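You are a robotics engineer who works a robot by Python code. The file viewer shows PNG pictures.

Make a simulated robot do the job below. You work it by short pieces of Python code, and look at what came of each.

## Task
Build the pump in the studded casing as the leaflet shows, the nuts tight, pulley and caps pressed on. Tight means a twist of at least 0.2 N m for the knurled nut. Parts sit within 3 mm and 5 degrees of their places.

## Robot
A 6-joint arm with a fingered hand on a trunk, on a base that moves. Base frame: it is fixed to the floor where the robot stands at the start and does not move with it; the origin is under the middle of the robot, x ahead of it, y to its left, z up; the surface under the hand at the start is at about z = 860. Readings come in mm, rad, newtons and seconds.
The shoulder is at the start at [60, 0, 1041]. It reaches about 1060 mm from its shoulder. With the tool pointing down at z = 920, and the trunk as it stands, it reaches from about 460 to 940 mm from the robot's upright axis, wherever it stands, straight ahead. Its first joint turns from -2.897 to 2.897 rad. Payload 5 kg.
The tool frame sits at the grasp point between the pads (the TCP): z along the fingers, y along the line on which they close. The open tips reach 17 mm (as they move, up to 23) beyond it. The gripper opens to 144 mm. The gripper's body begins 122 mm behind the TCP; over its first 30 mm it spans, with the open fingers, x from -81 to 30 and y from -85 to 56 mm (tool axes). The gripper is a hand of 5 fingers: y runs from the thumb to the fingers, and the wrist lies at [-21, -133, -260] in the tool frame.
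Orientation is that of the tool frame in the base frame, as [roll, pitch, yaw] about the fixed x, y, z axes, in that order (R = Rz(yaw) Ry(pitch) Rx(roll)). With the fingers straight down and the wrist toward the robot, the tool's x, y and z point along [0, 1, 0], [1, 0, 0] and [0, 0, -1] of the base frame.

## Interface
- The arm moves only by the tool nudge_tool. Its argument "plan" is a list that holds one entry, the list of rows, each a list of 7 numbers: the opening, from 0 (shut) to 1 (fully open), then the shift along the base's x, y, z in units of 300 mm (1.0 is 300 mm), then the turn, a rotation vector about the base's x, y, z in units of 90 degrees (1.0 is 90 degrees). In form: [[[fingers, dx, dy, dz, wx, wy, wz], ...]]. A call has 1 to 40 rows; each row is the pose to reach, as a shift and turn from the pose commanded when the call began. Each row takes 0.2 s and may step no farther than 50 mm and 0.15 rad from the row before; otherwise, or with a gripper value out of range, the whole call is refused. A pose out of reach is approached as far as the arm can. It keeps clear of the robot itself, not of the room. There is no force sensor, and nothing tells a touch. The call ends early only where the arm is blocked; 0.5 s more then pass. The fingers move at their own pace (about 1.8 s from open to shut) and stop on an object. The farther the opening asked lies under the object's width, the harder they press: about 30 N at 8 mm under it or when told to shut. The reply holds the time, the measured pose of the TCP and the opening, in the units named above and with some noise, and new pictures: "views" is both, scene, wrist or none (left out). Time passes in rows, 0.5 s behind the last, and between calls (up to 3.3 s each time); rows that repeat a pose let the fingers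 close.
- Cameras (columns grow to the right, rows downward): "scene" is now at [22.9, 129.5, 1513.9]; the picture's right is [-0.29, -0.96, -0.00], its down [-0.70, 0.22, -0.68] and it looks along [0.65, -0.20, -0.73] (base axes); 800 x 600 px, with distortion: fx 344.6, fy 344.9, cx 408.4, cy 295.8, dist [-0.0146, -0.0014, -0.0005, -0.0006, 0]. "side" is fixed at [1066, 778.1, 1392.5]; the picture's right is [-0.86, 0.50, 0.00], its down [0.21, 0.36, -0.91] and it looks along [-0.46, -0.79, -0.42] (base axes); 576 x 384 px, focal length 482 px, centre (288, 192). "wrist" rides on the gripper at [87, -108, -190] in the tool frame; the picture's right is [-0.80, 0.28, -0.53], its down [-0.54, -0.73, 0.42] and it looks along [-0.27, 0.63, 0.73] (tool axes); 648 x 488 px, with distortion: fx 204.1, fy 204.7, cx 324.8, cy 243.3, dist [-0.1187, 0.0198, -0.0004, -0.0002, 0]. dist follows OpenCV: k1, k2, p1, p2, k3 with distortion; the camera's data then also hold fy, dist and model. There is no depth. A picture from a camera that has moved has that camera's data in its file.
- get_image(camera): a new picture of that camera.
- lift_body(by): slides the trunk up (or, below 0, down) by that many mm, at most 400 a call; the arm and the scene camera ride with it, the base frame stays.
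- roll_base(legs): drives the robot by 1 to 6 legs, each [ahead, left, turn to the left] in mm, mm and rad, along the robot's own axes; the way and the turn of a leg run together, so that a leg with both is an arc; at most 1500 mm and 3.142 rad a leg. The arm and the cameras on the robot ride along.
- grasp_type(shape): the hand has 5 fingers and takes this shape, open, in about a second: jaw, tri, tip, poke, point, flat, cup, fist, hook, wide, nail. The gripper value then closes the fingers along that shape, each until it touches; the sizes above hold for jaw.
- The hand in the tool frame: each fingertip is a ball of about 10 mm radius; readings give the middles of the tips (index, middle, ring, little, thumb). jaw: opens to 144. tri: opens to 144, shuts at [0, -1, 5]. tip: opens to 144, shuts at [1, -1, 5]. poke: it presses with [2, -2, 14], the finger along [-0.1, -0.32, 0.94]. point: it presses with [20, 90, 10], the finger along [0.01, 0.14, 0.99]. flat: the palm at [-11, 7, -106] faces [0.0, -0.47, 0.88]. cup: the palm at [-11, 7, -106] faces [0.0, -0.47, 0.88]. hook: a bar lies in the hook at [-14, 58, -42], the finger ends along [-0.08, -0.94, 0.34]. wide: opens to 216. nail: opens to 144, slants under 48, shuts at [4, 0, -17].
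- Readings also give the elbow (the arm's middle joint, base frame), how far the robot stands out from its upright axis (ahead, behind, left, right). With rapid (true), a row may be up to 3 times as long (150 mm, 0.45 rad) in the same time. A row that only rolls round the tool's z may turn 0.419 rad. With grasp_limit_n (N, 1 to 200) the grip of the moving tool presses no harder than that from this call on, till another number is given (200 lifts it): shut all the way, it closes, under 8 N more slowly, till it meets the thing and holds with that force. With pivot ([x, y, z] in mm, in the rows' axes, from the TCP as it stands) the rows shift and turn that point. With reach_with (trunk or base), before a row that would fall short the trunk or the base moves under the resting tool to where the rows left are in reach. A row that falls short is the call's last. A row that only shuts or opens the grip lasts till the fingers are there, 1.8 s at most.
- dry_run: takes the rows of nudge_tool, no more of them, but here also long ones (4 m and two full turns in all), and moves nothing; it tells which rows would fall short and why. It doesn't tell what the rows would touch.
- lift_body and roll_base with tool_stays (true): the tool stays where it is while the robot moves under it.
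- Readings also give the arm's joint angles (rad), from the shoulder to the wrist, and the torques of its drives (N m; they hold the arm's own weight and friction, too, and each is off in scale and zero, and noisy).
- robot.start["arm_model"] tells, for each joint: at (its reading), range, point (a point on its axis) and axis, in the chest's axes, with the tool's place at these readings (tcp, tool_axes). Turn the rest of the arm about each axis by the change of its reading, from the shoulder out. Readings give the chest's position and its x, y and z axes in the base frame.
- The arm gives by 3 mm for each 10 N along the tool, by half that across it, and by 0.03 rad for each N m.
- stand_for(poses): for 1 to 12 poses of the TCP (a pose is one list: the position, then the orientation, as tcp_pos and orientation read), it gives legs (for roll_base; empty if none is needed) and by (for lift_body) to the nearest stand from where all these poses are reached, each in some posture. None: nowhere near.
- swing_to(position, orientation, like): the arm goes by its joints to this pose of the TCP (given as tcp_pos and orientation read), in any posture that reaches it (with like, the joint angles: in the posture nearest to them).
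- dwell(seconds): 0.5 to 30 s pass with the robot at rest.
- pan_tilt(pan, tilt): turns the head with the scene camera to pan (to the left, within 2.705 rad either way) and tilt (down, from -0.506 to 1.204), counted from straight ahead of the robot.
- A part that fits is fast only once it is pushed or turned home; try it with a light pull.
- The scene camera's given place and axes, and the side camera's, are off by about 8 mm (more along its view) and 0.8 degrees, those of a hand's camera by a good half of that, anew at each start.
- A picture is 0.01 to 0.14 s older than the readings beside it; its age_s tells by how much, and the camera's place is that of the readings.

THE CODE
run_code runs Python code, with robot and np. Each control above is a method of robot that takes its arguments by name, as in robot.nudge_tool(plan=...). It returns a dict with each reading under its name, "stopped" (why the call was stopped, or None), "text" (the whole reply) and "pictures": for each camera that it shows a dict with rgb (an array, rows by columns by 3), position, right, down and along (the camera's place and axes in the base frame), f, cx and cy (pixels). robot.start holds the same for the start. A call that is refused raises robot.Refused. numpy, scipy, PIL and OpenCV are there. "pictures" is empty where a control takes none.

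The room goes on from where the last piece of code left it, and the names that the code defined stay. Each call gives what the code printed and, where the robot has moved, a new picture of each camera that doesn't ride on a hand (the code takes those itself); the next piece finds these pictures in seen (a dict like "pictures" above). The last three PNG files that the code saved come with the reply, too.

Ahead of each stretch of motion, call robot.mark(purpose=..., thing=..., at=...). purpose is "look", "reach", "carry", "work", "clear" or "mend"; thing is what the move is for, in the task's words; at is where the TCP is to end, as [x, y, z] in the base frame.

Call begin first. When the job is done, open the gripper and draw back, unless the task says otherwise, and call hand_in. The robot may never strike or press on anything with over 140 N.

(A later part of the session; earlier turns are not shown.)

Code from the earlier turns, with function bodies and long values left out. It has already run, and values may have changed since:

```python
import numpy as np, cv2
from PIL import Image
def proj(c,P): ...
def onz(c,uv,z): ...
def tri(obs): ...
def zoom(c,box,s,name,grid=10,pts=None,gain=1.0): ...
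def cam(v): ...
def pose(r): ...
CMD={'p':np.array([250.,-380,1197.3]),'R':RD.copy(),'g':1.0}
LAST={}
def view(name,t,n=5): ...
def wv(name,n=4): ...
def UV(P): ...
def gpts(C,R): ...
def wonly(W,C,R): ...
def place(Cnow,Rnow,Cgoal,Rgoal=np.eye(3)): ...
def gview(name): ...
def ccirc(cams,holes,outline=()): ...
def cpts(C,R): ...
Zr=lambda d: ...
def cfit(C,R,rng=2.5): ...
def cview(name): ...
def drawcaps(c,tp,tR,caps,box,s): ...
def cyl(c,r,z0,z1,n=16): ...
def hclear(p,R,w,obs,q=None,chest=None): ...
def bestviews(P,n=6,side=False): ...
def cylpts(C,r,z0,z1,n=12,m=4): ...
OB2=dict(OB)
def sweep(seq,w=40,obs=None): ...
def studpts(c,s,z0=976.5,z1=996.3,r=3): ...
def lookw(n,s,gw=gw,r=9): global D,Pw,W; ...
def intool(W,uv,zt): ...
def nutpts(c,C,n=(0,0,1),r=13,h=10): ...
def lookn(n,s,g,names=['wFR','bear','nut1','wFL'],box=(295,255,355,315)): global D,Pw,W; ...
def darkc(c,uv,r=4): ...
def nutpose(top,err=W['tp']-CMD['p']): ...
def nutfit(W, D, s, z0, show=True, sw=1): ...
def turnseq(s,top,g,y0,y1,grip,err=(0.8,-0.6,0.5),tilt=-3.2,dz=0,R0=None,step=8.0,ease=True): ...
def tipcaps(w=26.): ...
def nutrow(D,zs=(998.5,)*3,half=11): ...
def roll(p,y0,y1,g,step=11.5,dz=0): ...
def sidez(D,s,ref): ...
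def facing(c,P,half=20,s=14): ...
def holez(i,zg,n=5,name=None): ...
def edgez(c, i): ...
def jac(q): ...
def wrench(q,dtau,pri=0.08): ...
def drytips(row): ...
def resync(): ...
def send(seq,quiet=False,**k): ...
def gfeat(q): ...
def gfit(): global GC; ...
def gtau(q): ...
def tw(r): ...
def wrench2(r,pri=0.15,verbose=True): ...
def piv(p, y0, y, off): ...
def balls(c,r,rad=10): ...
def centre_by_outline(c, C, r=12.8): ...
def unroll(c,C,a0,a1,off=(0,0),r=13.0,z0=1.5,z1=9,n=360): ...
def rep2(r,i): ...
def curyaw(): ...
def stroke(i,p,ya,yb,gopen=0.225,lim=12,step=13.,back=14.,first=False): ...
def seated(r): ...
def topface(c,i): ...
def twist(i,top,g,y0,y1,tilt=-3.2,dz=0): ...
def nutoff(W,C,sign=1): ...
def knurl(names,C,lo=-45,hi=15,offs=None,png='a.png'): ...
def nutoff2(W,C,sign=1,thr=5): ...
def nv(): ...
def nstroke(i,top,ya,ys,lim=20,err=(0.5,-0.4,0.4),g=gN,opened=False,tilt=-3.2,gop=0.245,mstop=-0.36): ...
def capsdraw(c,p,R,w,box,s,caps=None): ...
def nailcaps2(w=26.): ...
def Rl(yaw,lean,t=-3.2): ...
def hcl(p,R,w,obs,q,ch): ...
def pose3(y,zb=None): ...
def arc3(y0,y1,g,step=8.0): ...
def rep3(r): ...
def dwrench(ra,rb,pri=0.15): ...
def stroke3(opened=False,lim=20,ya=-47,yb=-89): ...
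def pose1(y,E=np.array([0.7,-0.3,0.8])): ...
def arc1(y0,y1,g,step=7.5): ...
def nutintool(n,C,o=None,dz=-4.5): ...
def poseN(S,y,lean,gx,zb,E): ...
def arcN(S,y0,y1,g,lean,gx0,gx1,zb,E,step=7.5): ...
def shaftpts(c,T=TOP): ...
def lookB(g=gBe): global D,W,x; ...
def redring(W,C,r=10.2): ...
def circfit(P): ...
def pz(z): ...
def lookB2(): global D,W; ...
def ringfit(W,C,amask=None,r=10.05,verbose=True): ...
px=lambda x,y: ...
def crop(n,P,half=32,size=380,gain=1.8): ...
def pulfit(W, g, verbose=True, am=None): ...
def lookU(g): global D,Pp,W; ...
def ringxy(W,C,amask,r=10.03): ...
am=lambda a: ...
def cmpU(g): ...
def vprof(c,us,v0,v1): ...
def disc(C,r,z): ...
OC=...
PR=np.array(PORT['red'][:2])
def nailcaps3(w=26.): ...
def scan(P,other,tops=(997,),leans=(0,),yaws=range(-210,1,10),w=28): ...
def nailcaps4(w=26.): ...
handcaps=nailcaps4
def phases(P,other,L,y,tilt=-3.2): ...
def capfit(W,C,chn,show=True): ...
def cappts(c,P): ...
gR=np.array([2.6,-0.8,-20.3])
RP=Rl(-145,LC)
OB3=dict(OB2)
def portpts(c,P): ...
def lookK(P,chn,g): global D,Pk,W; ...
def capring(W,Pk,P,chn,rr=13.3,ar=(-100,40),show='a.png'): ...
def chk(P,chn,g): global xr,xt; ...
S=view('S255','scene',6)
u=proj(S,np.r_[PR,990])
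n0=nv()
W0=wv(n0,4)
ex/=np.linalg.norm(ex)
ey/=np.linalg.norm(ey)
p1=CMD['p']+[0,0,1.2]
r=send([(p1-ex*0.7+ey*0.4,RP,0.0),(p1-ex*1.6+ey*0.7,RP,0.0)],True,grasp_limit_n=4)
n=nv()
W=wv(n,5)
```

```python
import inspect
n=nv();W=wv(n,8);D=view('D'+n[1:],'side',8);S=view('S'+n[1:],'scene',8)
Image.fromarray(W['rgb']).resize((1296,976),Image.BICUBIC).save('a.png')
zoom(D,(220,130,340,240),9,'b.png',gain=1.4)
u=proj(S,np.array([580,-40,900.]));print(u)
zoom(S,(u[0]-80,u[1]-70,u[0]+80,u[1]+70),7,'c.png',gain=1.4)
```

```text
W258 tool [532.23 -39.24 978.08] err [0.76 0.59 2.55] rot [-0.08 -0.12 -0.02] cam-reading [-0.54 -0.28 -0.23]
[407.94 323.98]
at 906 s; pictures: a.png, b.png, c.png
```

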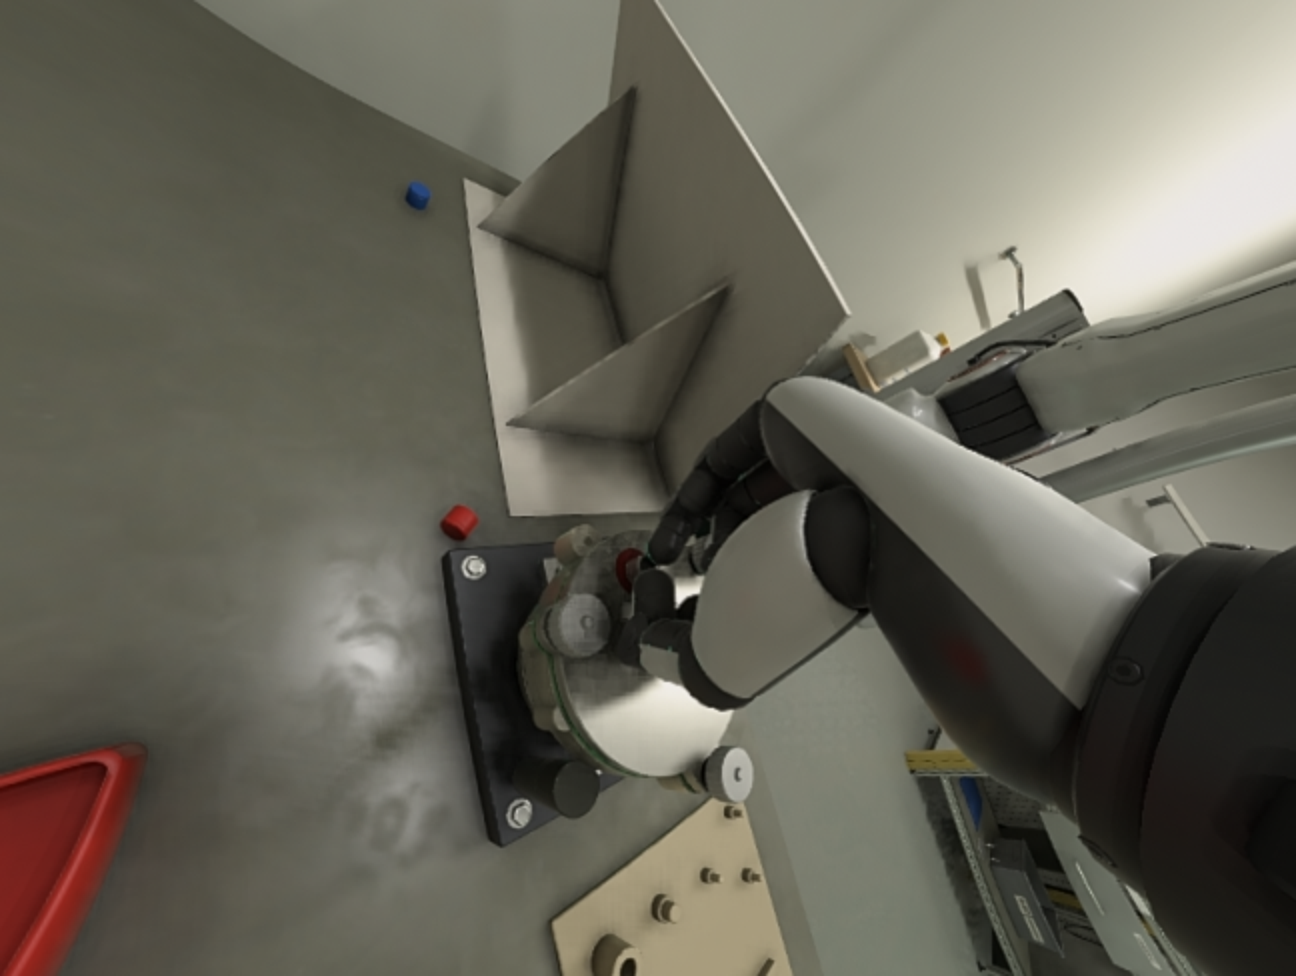

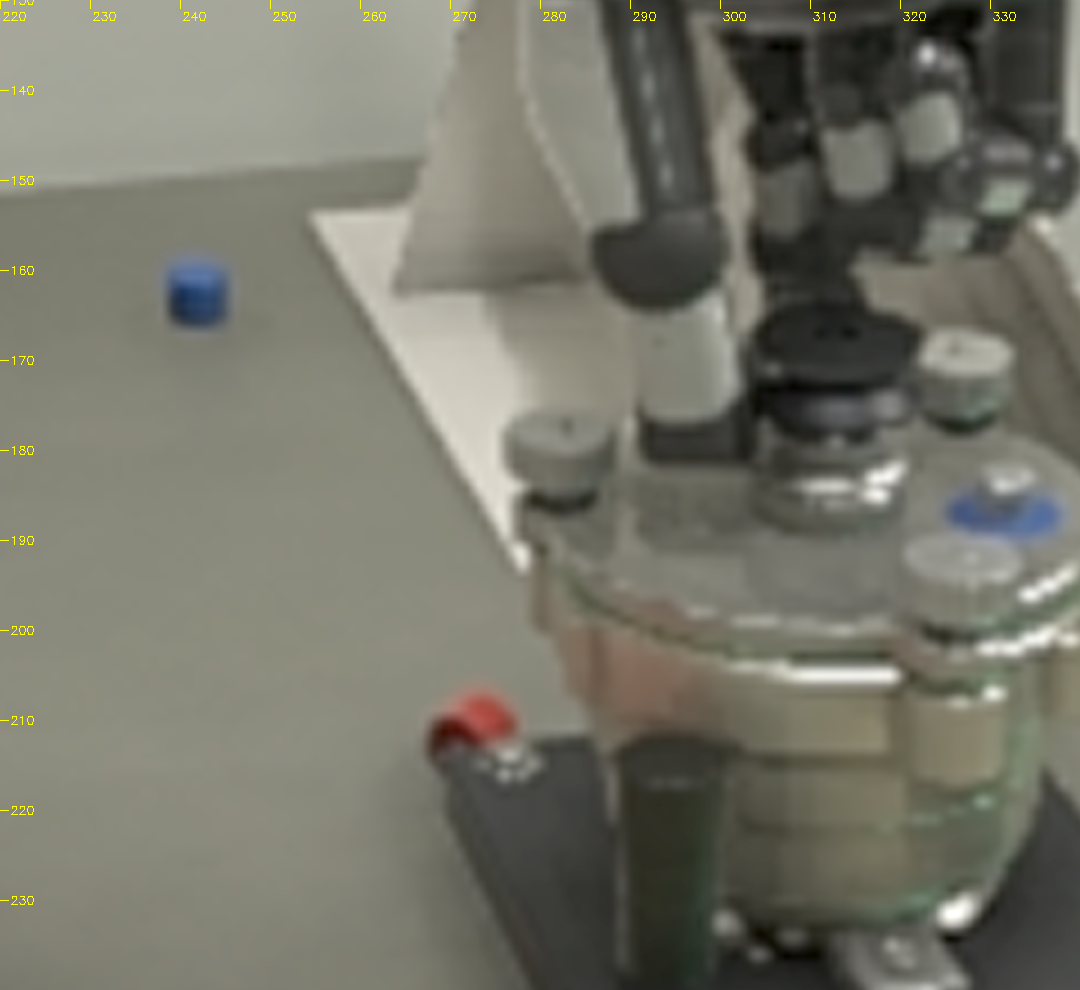

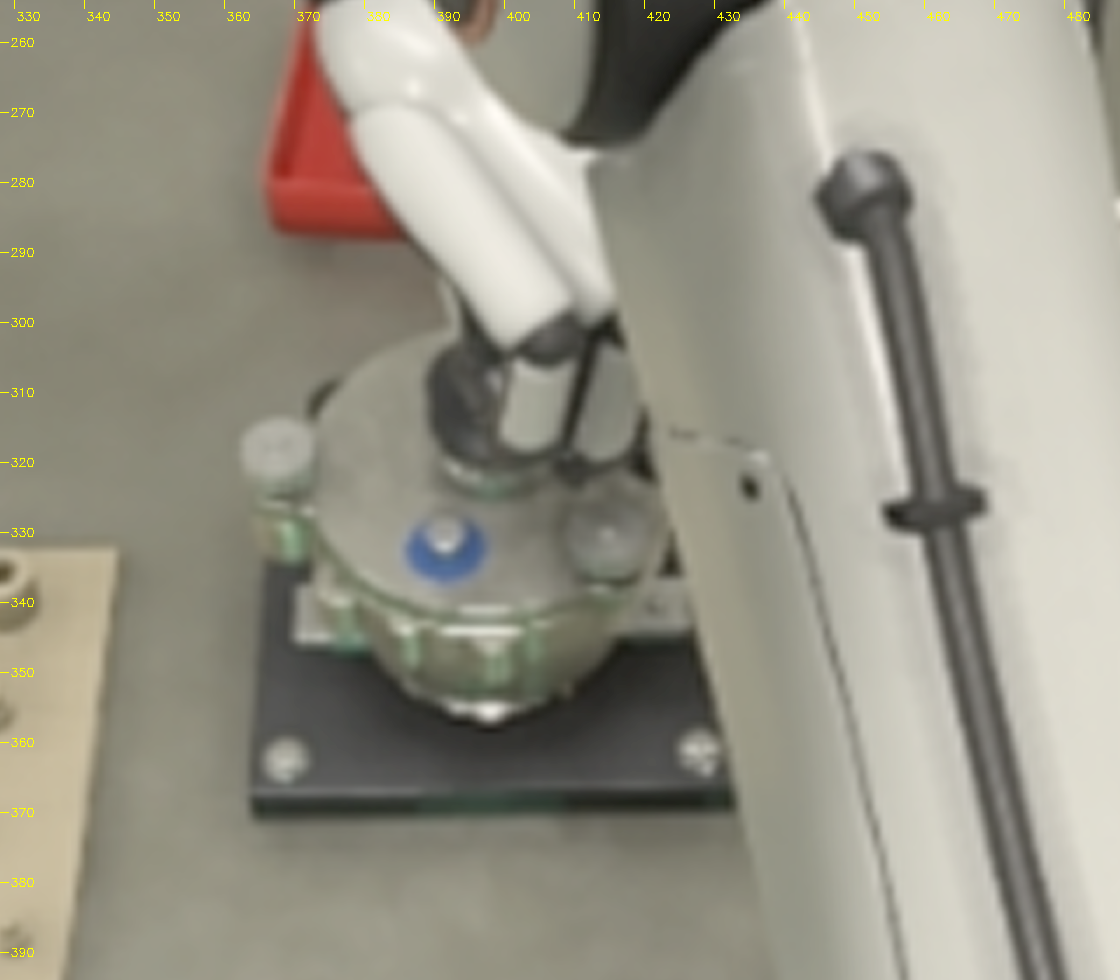

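```python
W0=W
ims=[]
for nm in ('W256','W257','W258'):
    try: ims.append(zoom(cam(nm),(210,245,250,285),12,None,gain=1.4))
    except Exception as e: print(nm,e)
n=nv();W=wv(n,10);D=view('D'+n[1:],'side',10)
ims.append(zoom(W,(210,245,250,285),12,None,gain=1.4))
Image.fromarray(np.hstack(ims)).save('a.png')
zoom(W,(215,247,245,277),30,'b.png',gain=1.5,grid=5)
zoom(D,(260,200,286,222),36,'c.png',gain=1.5,grid=5)
print(tri([(W,np.array([229.8,260.8])),(D,np.array([272.3,211.5]))]))
print(onz(W,np.array([229.8,260.8]),870.6))
print(OB2['plate'] if len(OB2['plate'])<30 else (np.array(OB2['plate']).min(0),np.array(OB2['plate']).max(0)))
```

```text
W259 tool [532.24 -39.24 978.1 ] err [0.77 0.58 2.56] rot [-0.08 -0.13 -0.02] cam-reading [-0.53 -0.28 -0.2 ]
(array([ 572.94, -125.29,  870.45]), [array([ 0.3, -0. ]), array([-0.2,  0.1])])
[ 573.44 -125.36  870.6 ]
(array([ 446.92, -108.15,  862.  ]), array([638.68, 104.27, 878.  ]))
at 918 s; pictures: a.png, b.png, c.png
```

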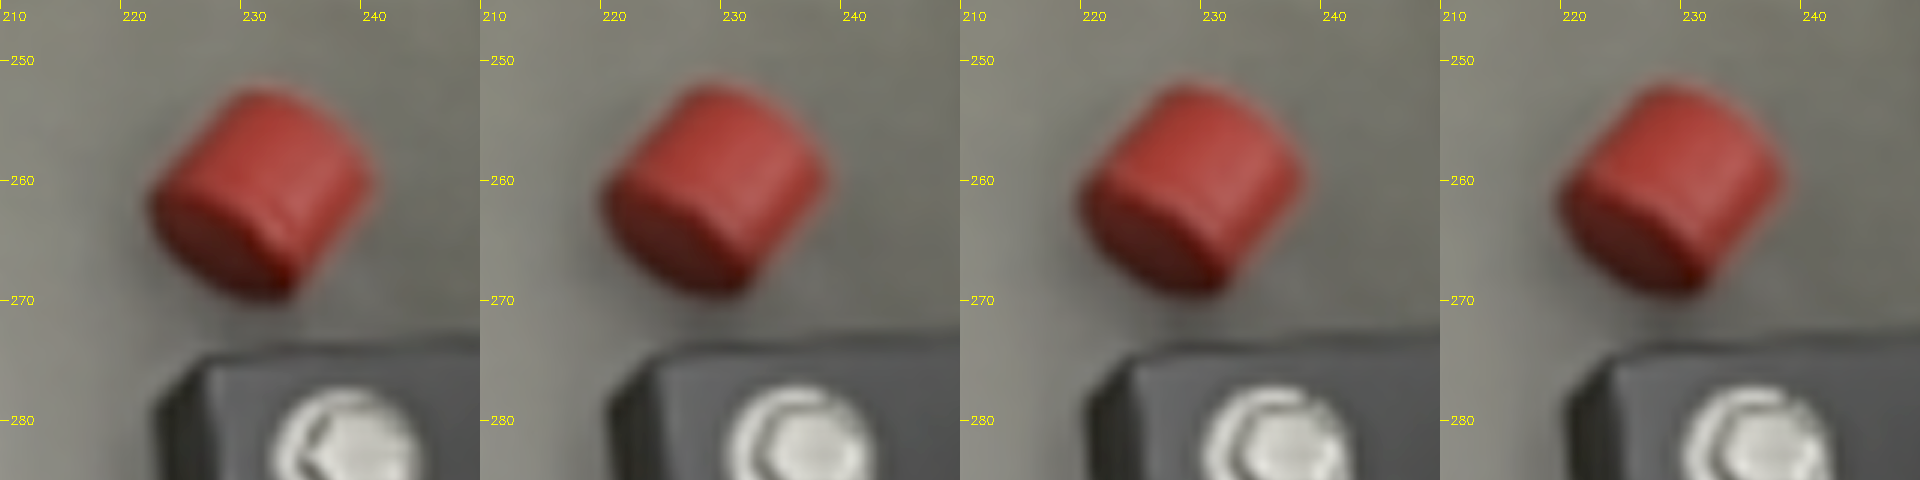

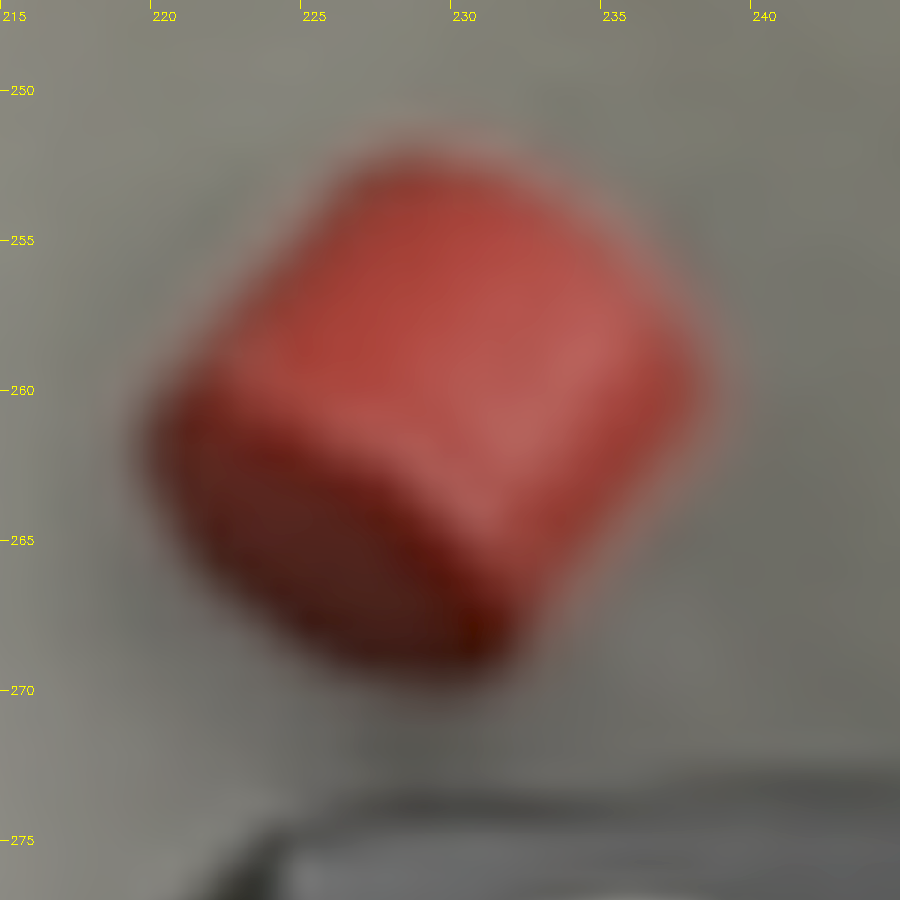

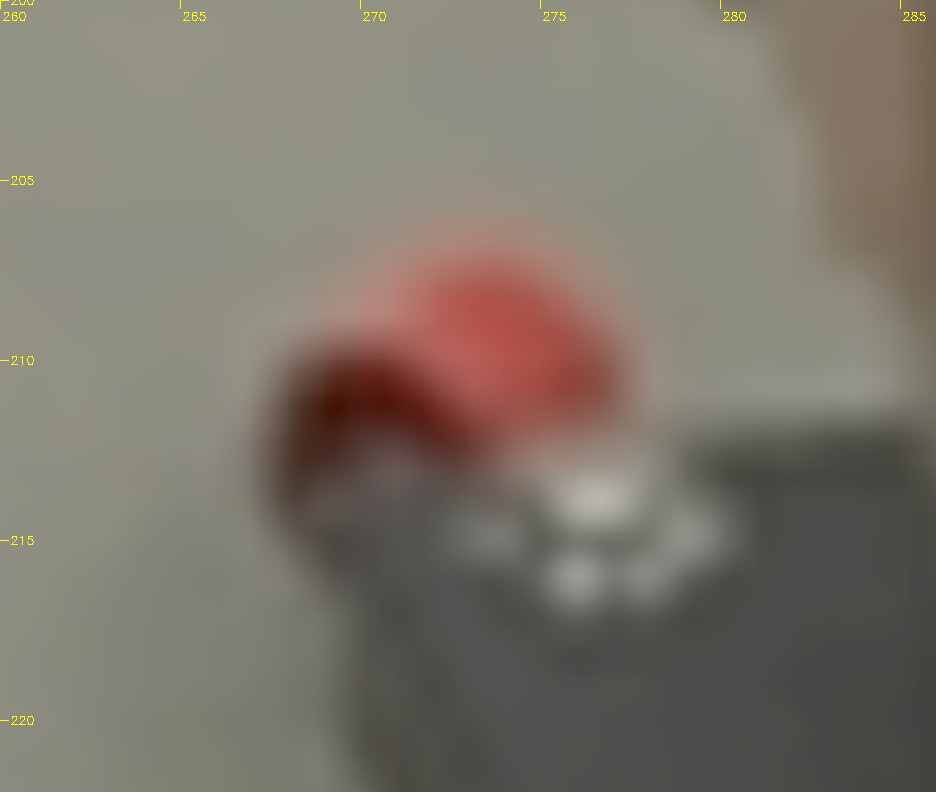

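```python
from scipy.optimize import minimize
def lyingmask(c,C,ang,box,ss=6,r=10.3,h=15):
    a=np.array([np.cos(ang),np.sin(ang),0]);b=np.array([-np.sin(ang),np.cos(ang),0]);z=np.array([0,0,1.])
    t=np.linspace(0,2*np.pi,64,endpoint=False)
    ring=r*(np.outer(np.cos(t),b)+np.outer(np.sin(t),z))
    return C+ring+a*h/2,C+ring-a*h/2
def silh(c,P,box,ss=8):
    u=(proj(c,P)-[box[0],box[1]]+0.5)*ss-0.5
    m=np.zeros(((box[3]-box[1])*ss,(box[2]-box[0])*ss),np.uint8)
    cv2.fillConvexPoly(m,np.round(cv2.convexHull(u.astype(np.float32))*16).astype(np.int32),255,cv2.LINE_AA,4)
    return cv2.resize(m.astype(np.float32)/255,(box[2]-box[0],box[3]-box[1]),interpolation=cv2.INTER_AREA)
def redness(c,box):
    im=c['rgb'][box[1]:box[3],box[0]:box[2]].astype(float)
    return im
box=(214,246,246,274);im=redness(W,box)
gch=im[...,1]
def cost(x,show=False):
    A,B=lyingmask(W,np.array([x[0],x[1],870.6]),x[2],box,h=x[3])
    m=cv2.GaussianBlur(silh(W,np.vstack([A,B]),box),(0,0),0.8)
    f=cv2.GaussianBlur(silh(W,A,box),(0,0),0.8)
    yy,xx=np.mgrid[:m.shape[0],:m.shape[1]]/30.
    M=np.stack([1-m,(1-m)*xx,(1-m)*yy,m-f,(m-f)*xx,(m-f)*yy,f],-1).reshape(-1,7)
    co=np.linalg.lstsq(M,im.reshape(-1,3),rcond=None)[0]
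    return ((M@co-im.reshape(-1,3))**2).mean()
best=min((minimize(cost,[573.4,-125.4,a0,15],method='Nelder-Mead',options=dict(initial_simplex=np.array([573.4,-125.4,a0,15])+np.vstack([np.zeros(4),np.diag([1,1,.2,1])]))) for a0 in (0,0.4,0.8)),key=lambda s:s.fun)
print(best.x,np.degrees(best.x[2]),best.fun)
CL=np.r_[best.x[:2],870.6];AL=best.x[2]
A,B=lyingmask(W,CL,AL,box)
Image.fromarray(np.hstack([zoom(W,(215,247,245,277),25,None,gain=1.5,grid=5,pts=proj(W,np.vstack([A,B]))),zoom(D,(257,197,287,227),25,None,gain=1.5,grid=5,pts=proj(D,np.vstack([A,B])))])).save('a.png')
z=zoom(W,(215,247,245,277),30,None,grid=0).astype(float)
Image.fromarray(np.clip((z[...,0]-40)*3.5,0,255).astype(np.uint8)).save('b.png')
print('leaflet base corner',onz(W,np.array([255,257.5]),863),onz(W,np.array([232,89.5]),863),'plate corner',onz(W,np.array([224.7,274.8]),878))
for k,v in OB2.items(): print(k,np.array(v).shape,np.array(v).min(0),np.array(v).max(0))
print(OC.keys(),OB3.keys())
```

```text
[ 574.59 -124.67    0.57   16.56] 32.85068649003943 44.85438023956645
leaflet base corner [ 530.61 -120.11  863.  ] [ 420.14 -518.74  863.  ] plate corner [ 590.65 -107.84  878.  ]
leaf (940, 3) [ 258.76 -525.56  862.  ] [ 498.82  -73.59 1124.  ]
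shaft (128, 3) [536.72  -7.69 990.  ] [ 548.72    4.31 1018.  ]
boss (256, 3) [524.02 -21.19 977.  ] [563.02  17.81 990.  ]
ports (256, 3) [503.37 -49.98 977.  ] [545.78  29.72 987.5 ]
cover (228, 3) [474.72 -69.69 976.5 ] [610.72  80.44 976.5 ]
st1 (48, 3) [541.78  56.44 982.  ] [567.78  82.44 995.5 ]
st2 (48, 3) [581.68 -51.6  982.  ] [607.68 -25.6  995.5 ]
st3 (48, 3) [473.85 -41.7  982.  ] [499.85 -15.7  995.5 ]
tray (240, 3) [ 747. -131.  870.] [925.  32. 895.]
plate (480, 3) [ 446.92 -108.15  862.  ] [638.68 104.27 878.  ]
casing (656, 3) [469.36 -84.29 885.  ] [606.72  81.44 978.  ]
post (48, 3) [605.  35. 870.] [629.  59. 945.]
peg (48, 3) [598. 161. 862.] [626. 189. 885.]
rcap (48, 3) [ 570.6 -467.   861. ] [ 592.6 -445.   876. ]
bcap (48, 3) [ 480.3 -472.   861. ] [ 502.3 -450.   876. ]
pulley (168, 3) [ 521.9  -22.9 1003.5] [ 563.9   19.1 1019.3]
dict_keys(['leaf', 'pulley', 'boss', 'st1', 'st2', 'st3']) dict_keys(['leaf', 'boss', 'ports', 'cover', 'st1', 'st2', 'st3', 'tray', 'plate', 'casing', 'post', 'peg', 'bcap', 'pulley'])
at 918 s; pictures: a.png, b.png
```

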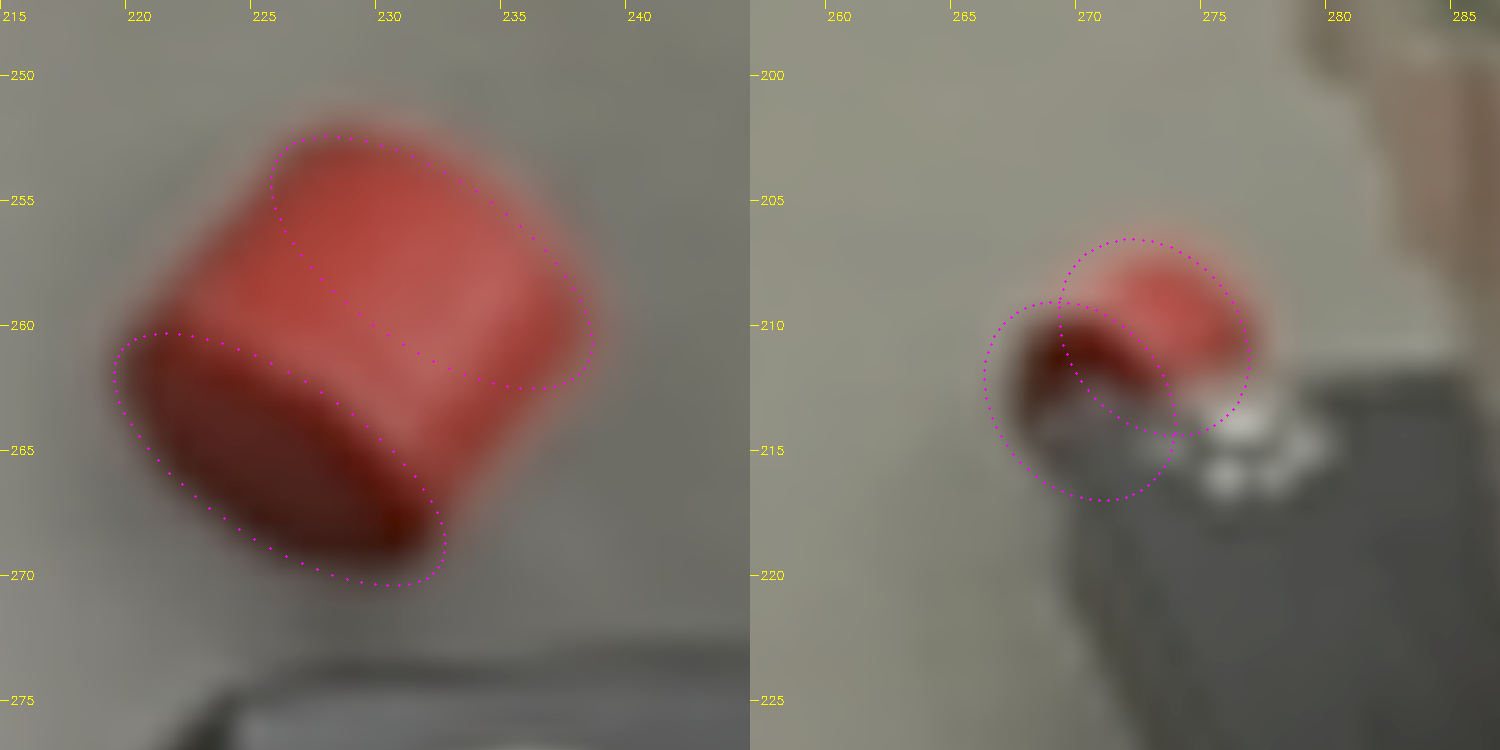

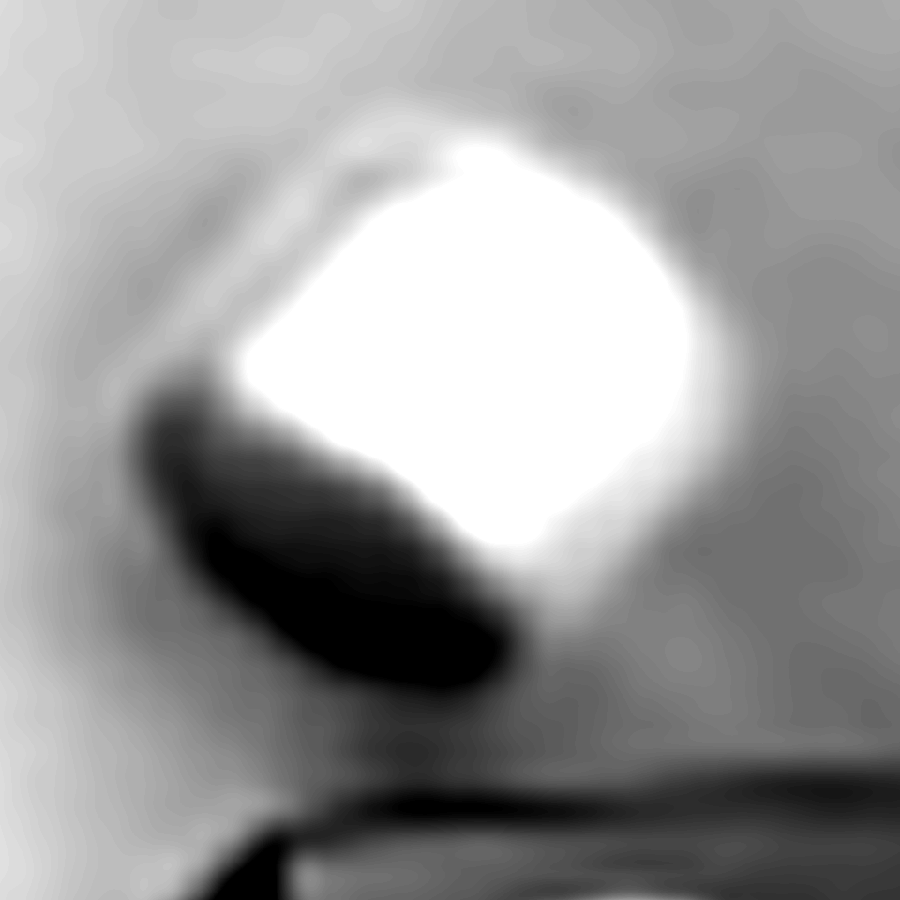

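```python
zoom(W,(205,235,305,310),13,'a.png',gain=1.6)
zoom(W,(220,0,440,290),4,'b.png',gain=1.2,grid=20,pts=proj(W,OB2['leaf']))
for w in (0,20,30): 
    print(w);[print('  ',i,np.round(A,1),np.round(B,1),r) for i,(A,B,r) in enumerate(handcaps(w))]
print({k:v for k,v in LAST.items() if k not in('pictures','text')})
```

```text
0
   0 [  3.   -8.8 -17. ] [  3.  -37.8 -22. ] 10
   1 [  3.  -37.8 -22. ] [  0. -48. -68.] 12
   2 [  0. -48. -68.] [  -3  -52 -122] 21
   3 [  3.    4.8 -15. ] [  5.   26.8 -20. ] 9.5
   4 [  5.   26.8 -20. ] [  9.   50.7 -47. ] 10.5
   5 [  9.   50.7 -47. ] [ 14  47 -97] 12
   6 [ -12   48 -102] [-12  38 -44] 11
   7 [-12  38 -44] [-12   5 -45] 10
   8 [-12   5 -45] [-12  -4 -68] 10
   9 [ -41   46 -103] [-39  30 -50] 11
   10 [-37  30 -50] [-35   0 -54] 10
   11 [ -68   36 -110] [-66  22 -64] 10
   12 [-66  22 -64] [-55  -4 -68] 9.5
   13 [  14   42 -103] [  -2  -55 -158] 20
   14 [ -22   42 -106] [ -22  -55 -160] 22
   15 [ -66   34 -112] [ -50  -55 -160] 16
   16 [ -21  -60 -165] [ -21  -90 -204] 34
   17 [  87 -108 -190] [  95 -125 -210] 22
   18 [   0  -88 -198] [  80 -110 -200] 8
20
   0 [  3.  -18.8 -17. ] [  3.  -47.8 -22. ] 10
   1 [  3.  -47.8 -22. ] [  0. -54. -68.] 12
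   2 [  0. -54. -68.] [  -3  -52 -122] 21
   3 [  3.   14.8 -15. ] [  5.   36.8 -20. ] 9.5
   4 [  5.   36.8 -20. ] [  9.   57.7 -47. ] 10.5
   5 [  9.   57.7 -47. ] [ 14  47 -97] 12
   6 [ -12   48 -102] [-12  38 -44] 11
   7 [-12  38 -44] [-12   5 -45] 10
   8 [-12   5 -45] [-12  -4 -68] 10
   9 [ -41   46 -103] [-39  30 -50] 11
   10 [-37  30 -50] [-35   0 -54] 10
   11 [ -68   36 -110] [-66  22 -64] 10
   12 [-66  22 -64] [-55  -4 -68] 9.5
   13 [  14   42 -103] [  -2  -55 -158] 20
   14 [ -22   42 -106] [ -22  -55 -160] 22
   15 [ -66   34 -112] [ -50  -55 -160] 16
   16 [ -21  -60 -165] [ -21  -90 -204] 34
   17 [  87 -108 -190] [  95 -125 -210] 22
   18 [   0  -88 -198] [  80 -110 -200] 8
30
   0 [  3.  -23.8 -17. ] [  3.  -52.8 -22. ] 10
   1 [  3.  -52.8 -22. ] [  0. -57. -68.] 12
   2 [  0. -57. -68.] [  -3  -52 -122] 21
   3 [  3.   19.8 -15. ] [  5.   41.8 -20. ] 9.5
   4 [  5.   41.8 -20. ] [  9.   61.2 -47. ] 10.5
   5 [  9.   61.2 -47. ] [ 14  47 -97] 12
   6 [ -12   48 -102] [-12  38 -44] 11
   7 [-12  38 -44] [-12   5 -45] 10
   8 [-12   5 -45] [-12  -4 -68] 10
   9 [ -41   46 -103] [-39  30 -50] 11
   10 [-37  30 -50] [-35   0 -54] 10
   11 [ -68   36 -110] [-66  22 -64] 10
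   12 [-66  22 -64] [-55  -4 -68] 9.5
   13 [  14   42 -103] [  -2  -55 -158] 20
   14 [ -22   42 -106] [ -22  -55 -160] 22
   15 [ -66   34 -112] [ -50  -55 -160] 16
   16 [ -21  -60 -165] [ -21  -90 -204] 34
   17 [  87 -108 -190] [  95 -125 -210] 22
   18 [   0  -88 -198] [  80 -110 -200] 8
{'stopped': None, 'time': 886.7, 'tcp_pos': [532.5, -39.1, 978.2], 'orientation': [3.088, 0.136, -0.957], 'finger_gap': 7.2, 'shape': 'nail', 'fingertips': [[5.3, 10.7, -17.0], [-12.3, -4.5, -81.9], [-35.0, -5.6, -92.4], [-54.1, -7.5, -99.4], [2.7, -16.5, -19.2]], 'joint angles': [-0.056, 0.632, 0.0, 1.546, -0.916, 1.998, 1.946], 'joint torques': [0.11, -23.97, -0.11, -10.4, -0.82, 0.58, -0.03], 'elbow': [297.4, 13.8, 1432.2], "joints allow a turn about the tool's z of": [1.396, -2.094], 'trunk travel left (down, up)': [-581.0, 9.0], 'robot x, y, heading': [-1.5, 2.6, -0.0], 'stands out': [726.0, 319.0, 319.0, 319.0], 'chest position': [1.0, 0.1, 1171.6], 'chest axes': [[1.0, 0.0, -0.001], [0.0, 1.0, -0.0005], [0.001, 0.0005, 1.0]], 'head pan, tilt': [-0.298, 0.819]}
at 918 s; pictures: a.png, b.png
```

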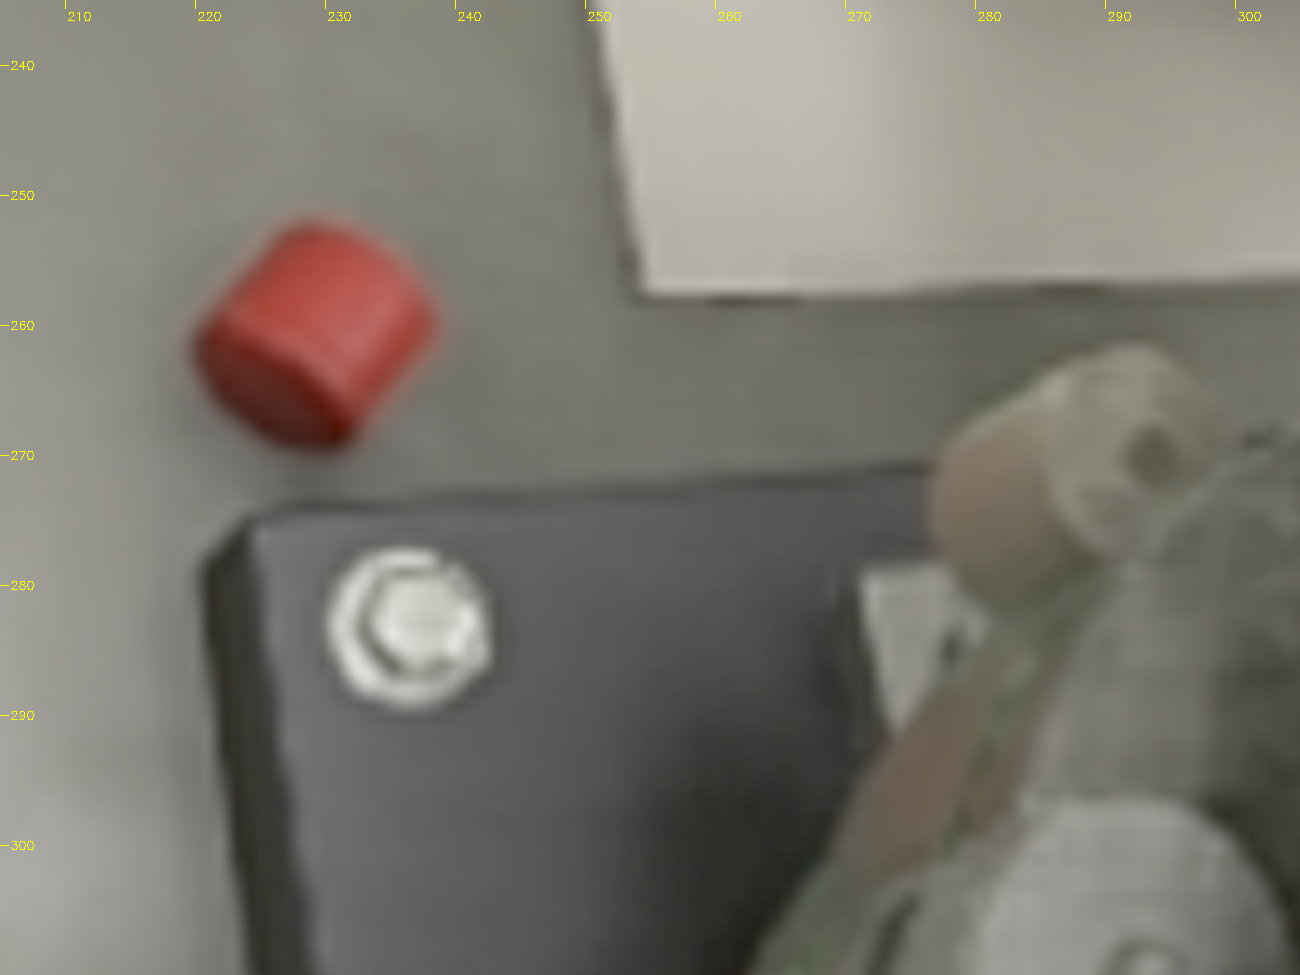

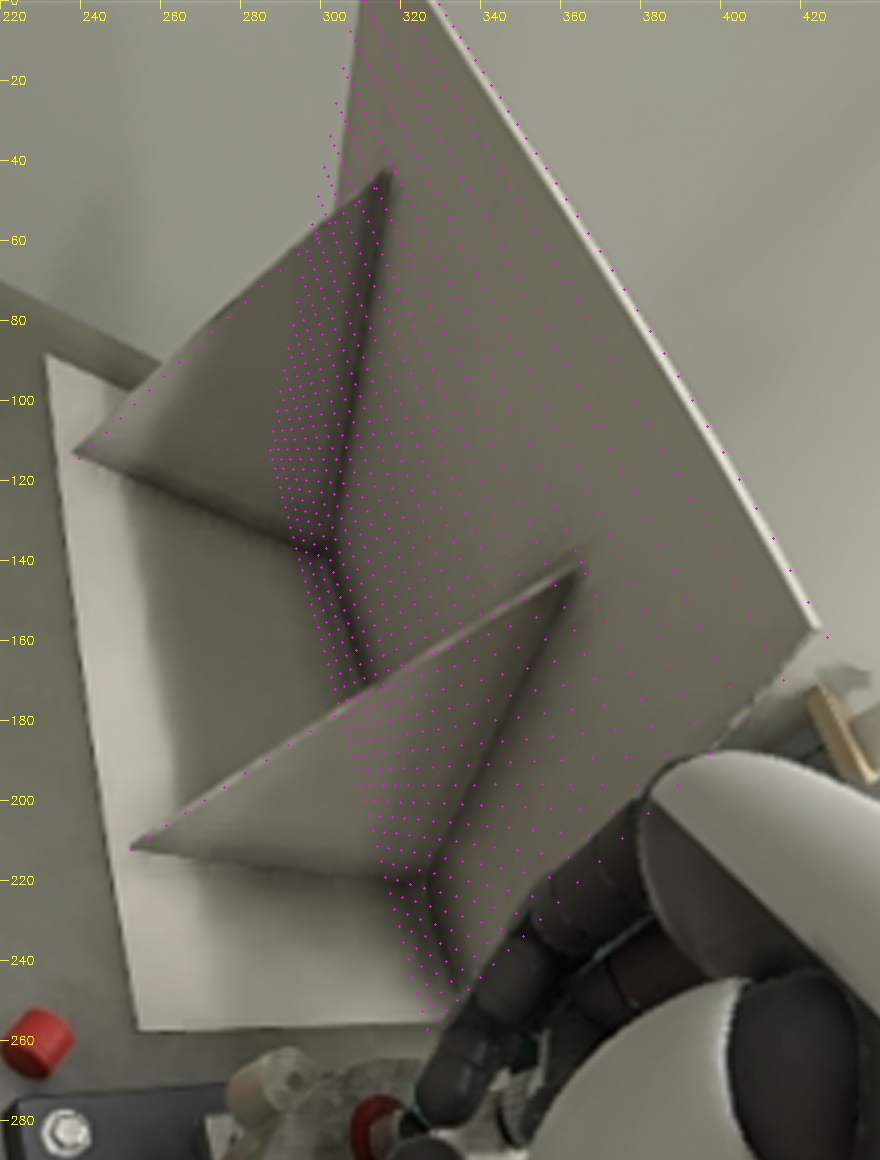

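```python
b0=onz(W,np.array([220.6,278.9]),860.3);print('bottom corner',b0)
for z in (870,872,874,876,878): print(z,onz(W,np.array([224.2,274.9]),z),onz(W,np.array([276,270.8]),z),'bolt',onz(W,np.array([236.6,283.3]),z+1))
print('gusset foot',onz(W,np.array([253,211.8]),863),'base corner',onz(W,np.array([254.2,257.6]),863),onz(W,np.array([280,257.3]),863))
print('lug',[onz(W,np.array([293.5,270.]),z) for z in (950,960,970,977)])
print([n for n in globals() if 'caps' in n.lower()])
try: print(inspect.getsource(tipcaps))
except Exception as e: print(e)
print(robot.start['arm_model'])
zoom(W,(205,235,335,360),8,'a.png',gain=1.6,pts=proj(W,np.vstack([OB2['casing'],OB2['plate']])))
```

```text
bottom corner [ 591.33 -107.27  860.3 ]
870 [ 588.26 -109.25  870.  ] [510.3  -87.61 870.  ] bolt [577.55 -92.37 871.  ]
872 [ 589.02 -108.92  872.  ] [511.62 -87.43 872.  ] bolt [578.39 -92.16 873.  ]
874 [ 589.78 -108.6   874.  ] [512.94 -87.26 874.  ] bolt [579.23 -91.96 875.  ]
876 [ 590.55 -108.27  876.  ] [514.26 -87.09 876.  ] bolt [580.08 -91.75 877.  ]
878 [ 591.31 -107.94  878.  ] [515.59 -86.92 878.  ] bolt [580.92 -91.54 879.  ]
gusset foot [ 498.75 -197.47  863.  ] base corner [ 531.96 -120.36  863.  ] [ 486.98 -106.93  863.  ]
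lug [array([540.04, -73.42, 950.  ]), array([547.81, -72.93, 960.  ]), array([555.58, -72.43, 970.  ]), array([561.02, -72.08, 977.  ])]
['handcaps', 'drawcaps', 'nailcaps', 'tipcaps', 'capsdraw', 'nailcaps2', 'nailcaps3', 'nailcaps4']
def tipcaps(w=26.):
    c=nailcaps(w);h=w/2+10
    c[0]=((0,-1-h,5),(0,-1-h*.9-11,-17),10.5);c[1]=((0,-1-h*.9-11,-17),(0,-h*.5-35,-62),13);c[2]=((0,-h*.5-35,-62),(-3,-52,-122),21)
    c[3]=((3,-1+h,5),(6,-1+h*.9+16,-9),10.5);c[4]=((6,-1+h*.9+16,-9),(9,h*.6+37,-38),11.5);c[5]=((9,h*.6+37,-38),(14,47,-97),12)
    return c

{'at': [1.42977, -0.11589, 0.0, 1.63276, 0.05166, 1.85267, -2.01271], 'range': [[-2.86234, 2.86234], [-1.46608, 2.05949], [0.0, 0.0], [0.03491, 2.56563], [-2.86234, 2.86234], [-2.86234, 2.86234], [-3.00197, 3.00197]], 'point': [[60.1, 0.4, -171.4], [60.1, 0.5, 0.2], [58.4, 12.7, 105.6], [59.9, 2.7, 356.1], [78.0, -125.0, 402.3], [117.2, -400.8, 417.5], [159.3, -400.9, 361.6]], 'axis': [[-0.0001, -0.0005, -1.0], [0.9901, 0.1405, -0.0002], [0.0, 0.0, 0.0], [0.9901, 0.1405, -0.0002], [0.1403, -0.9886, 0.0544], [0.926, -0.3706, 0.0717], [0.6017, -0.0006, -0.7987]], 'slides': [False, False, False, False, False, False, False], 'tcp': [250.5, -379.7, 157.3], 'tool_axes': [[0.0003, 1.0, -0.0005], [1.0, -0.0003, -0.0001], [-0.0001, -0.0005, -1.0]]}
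at 918 s; pictures: a.png
```

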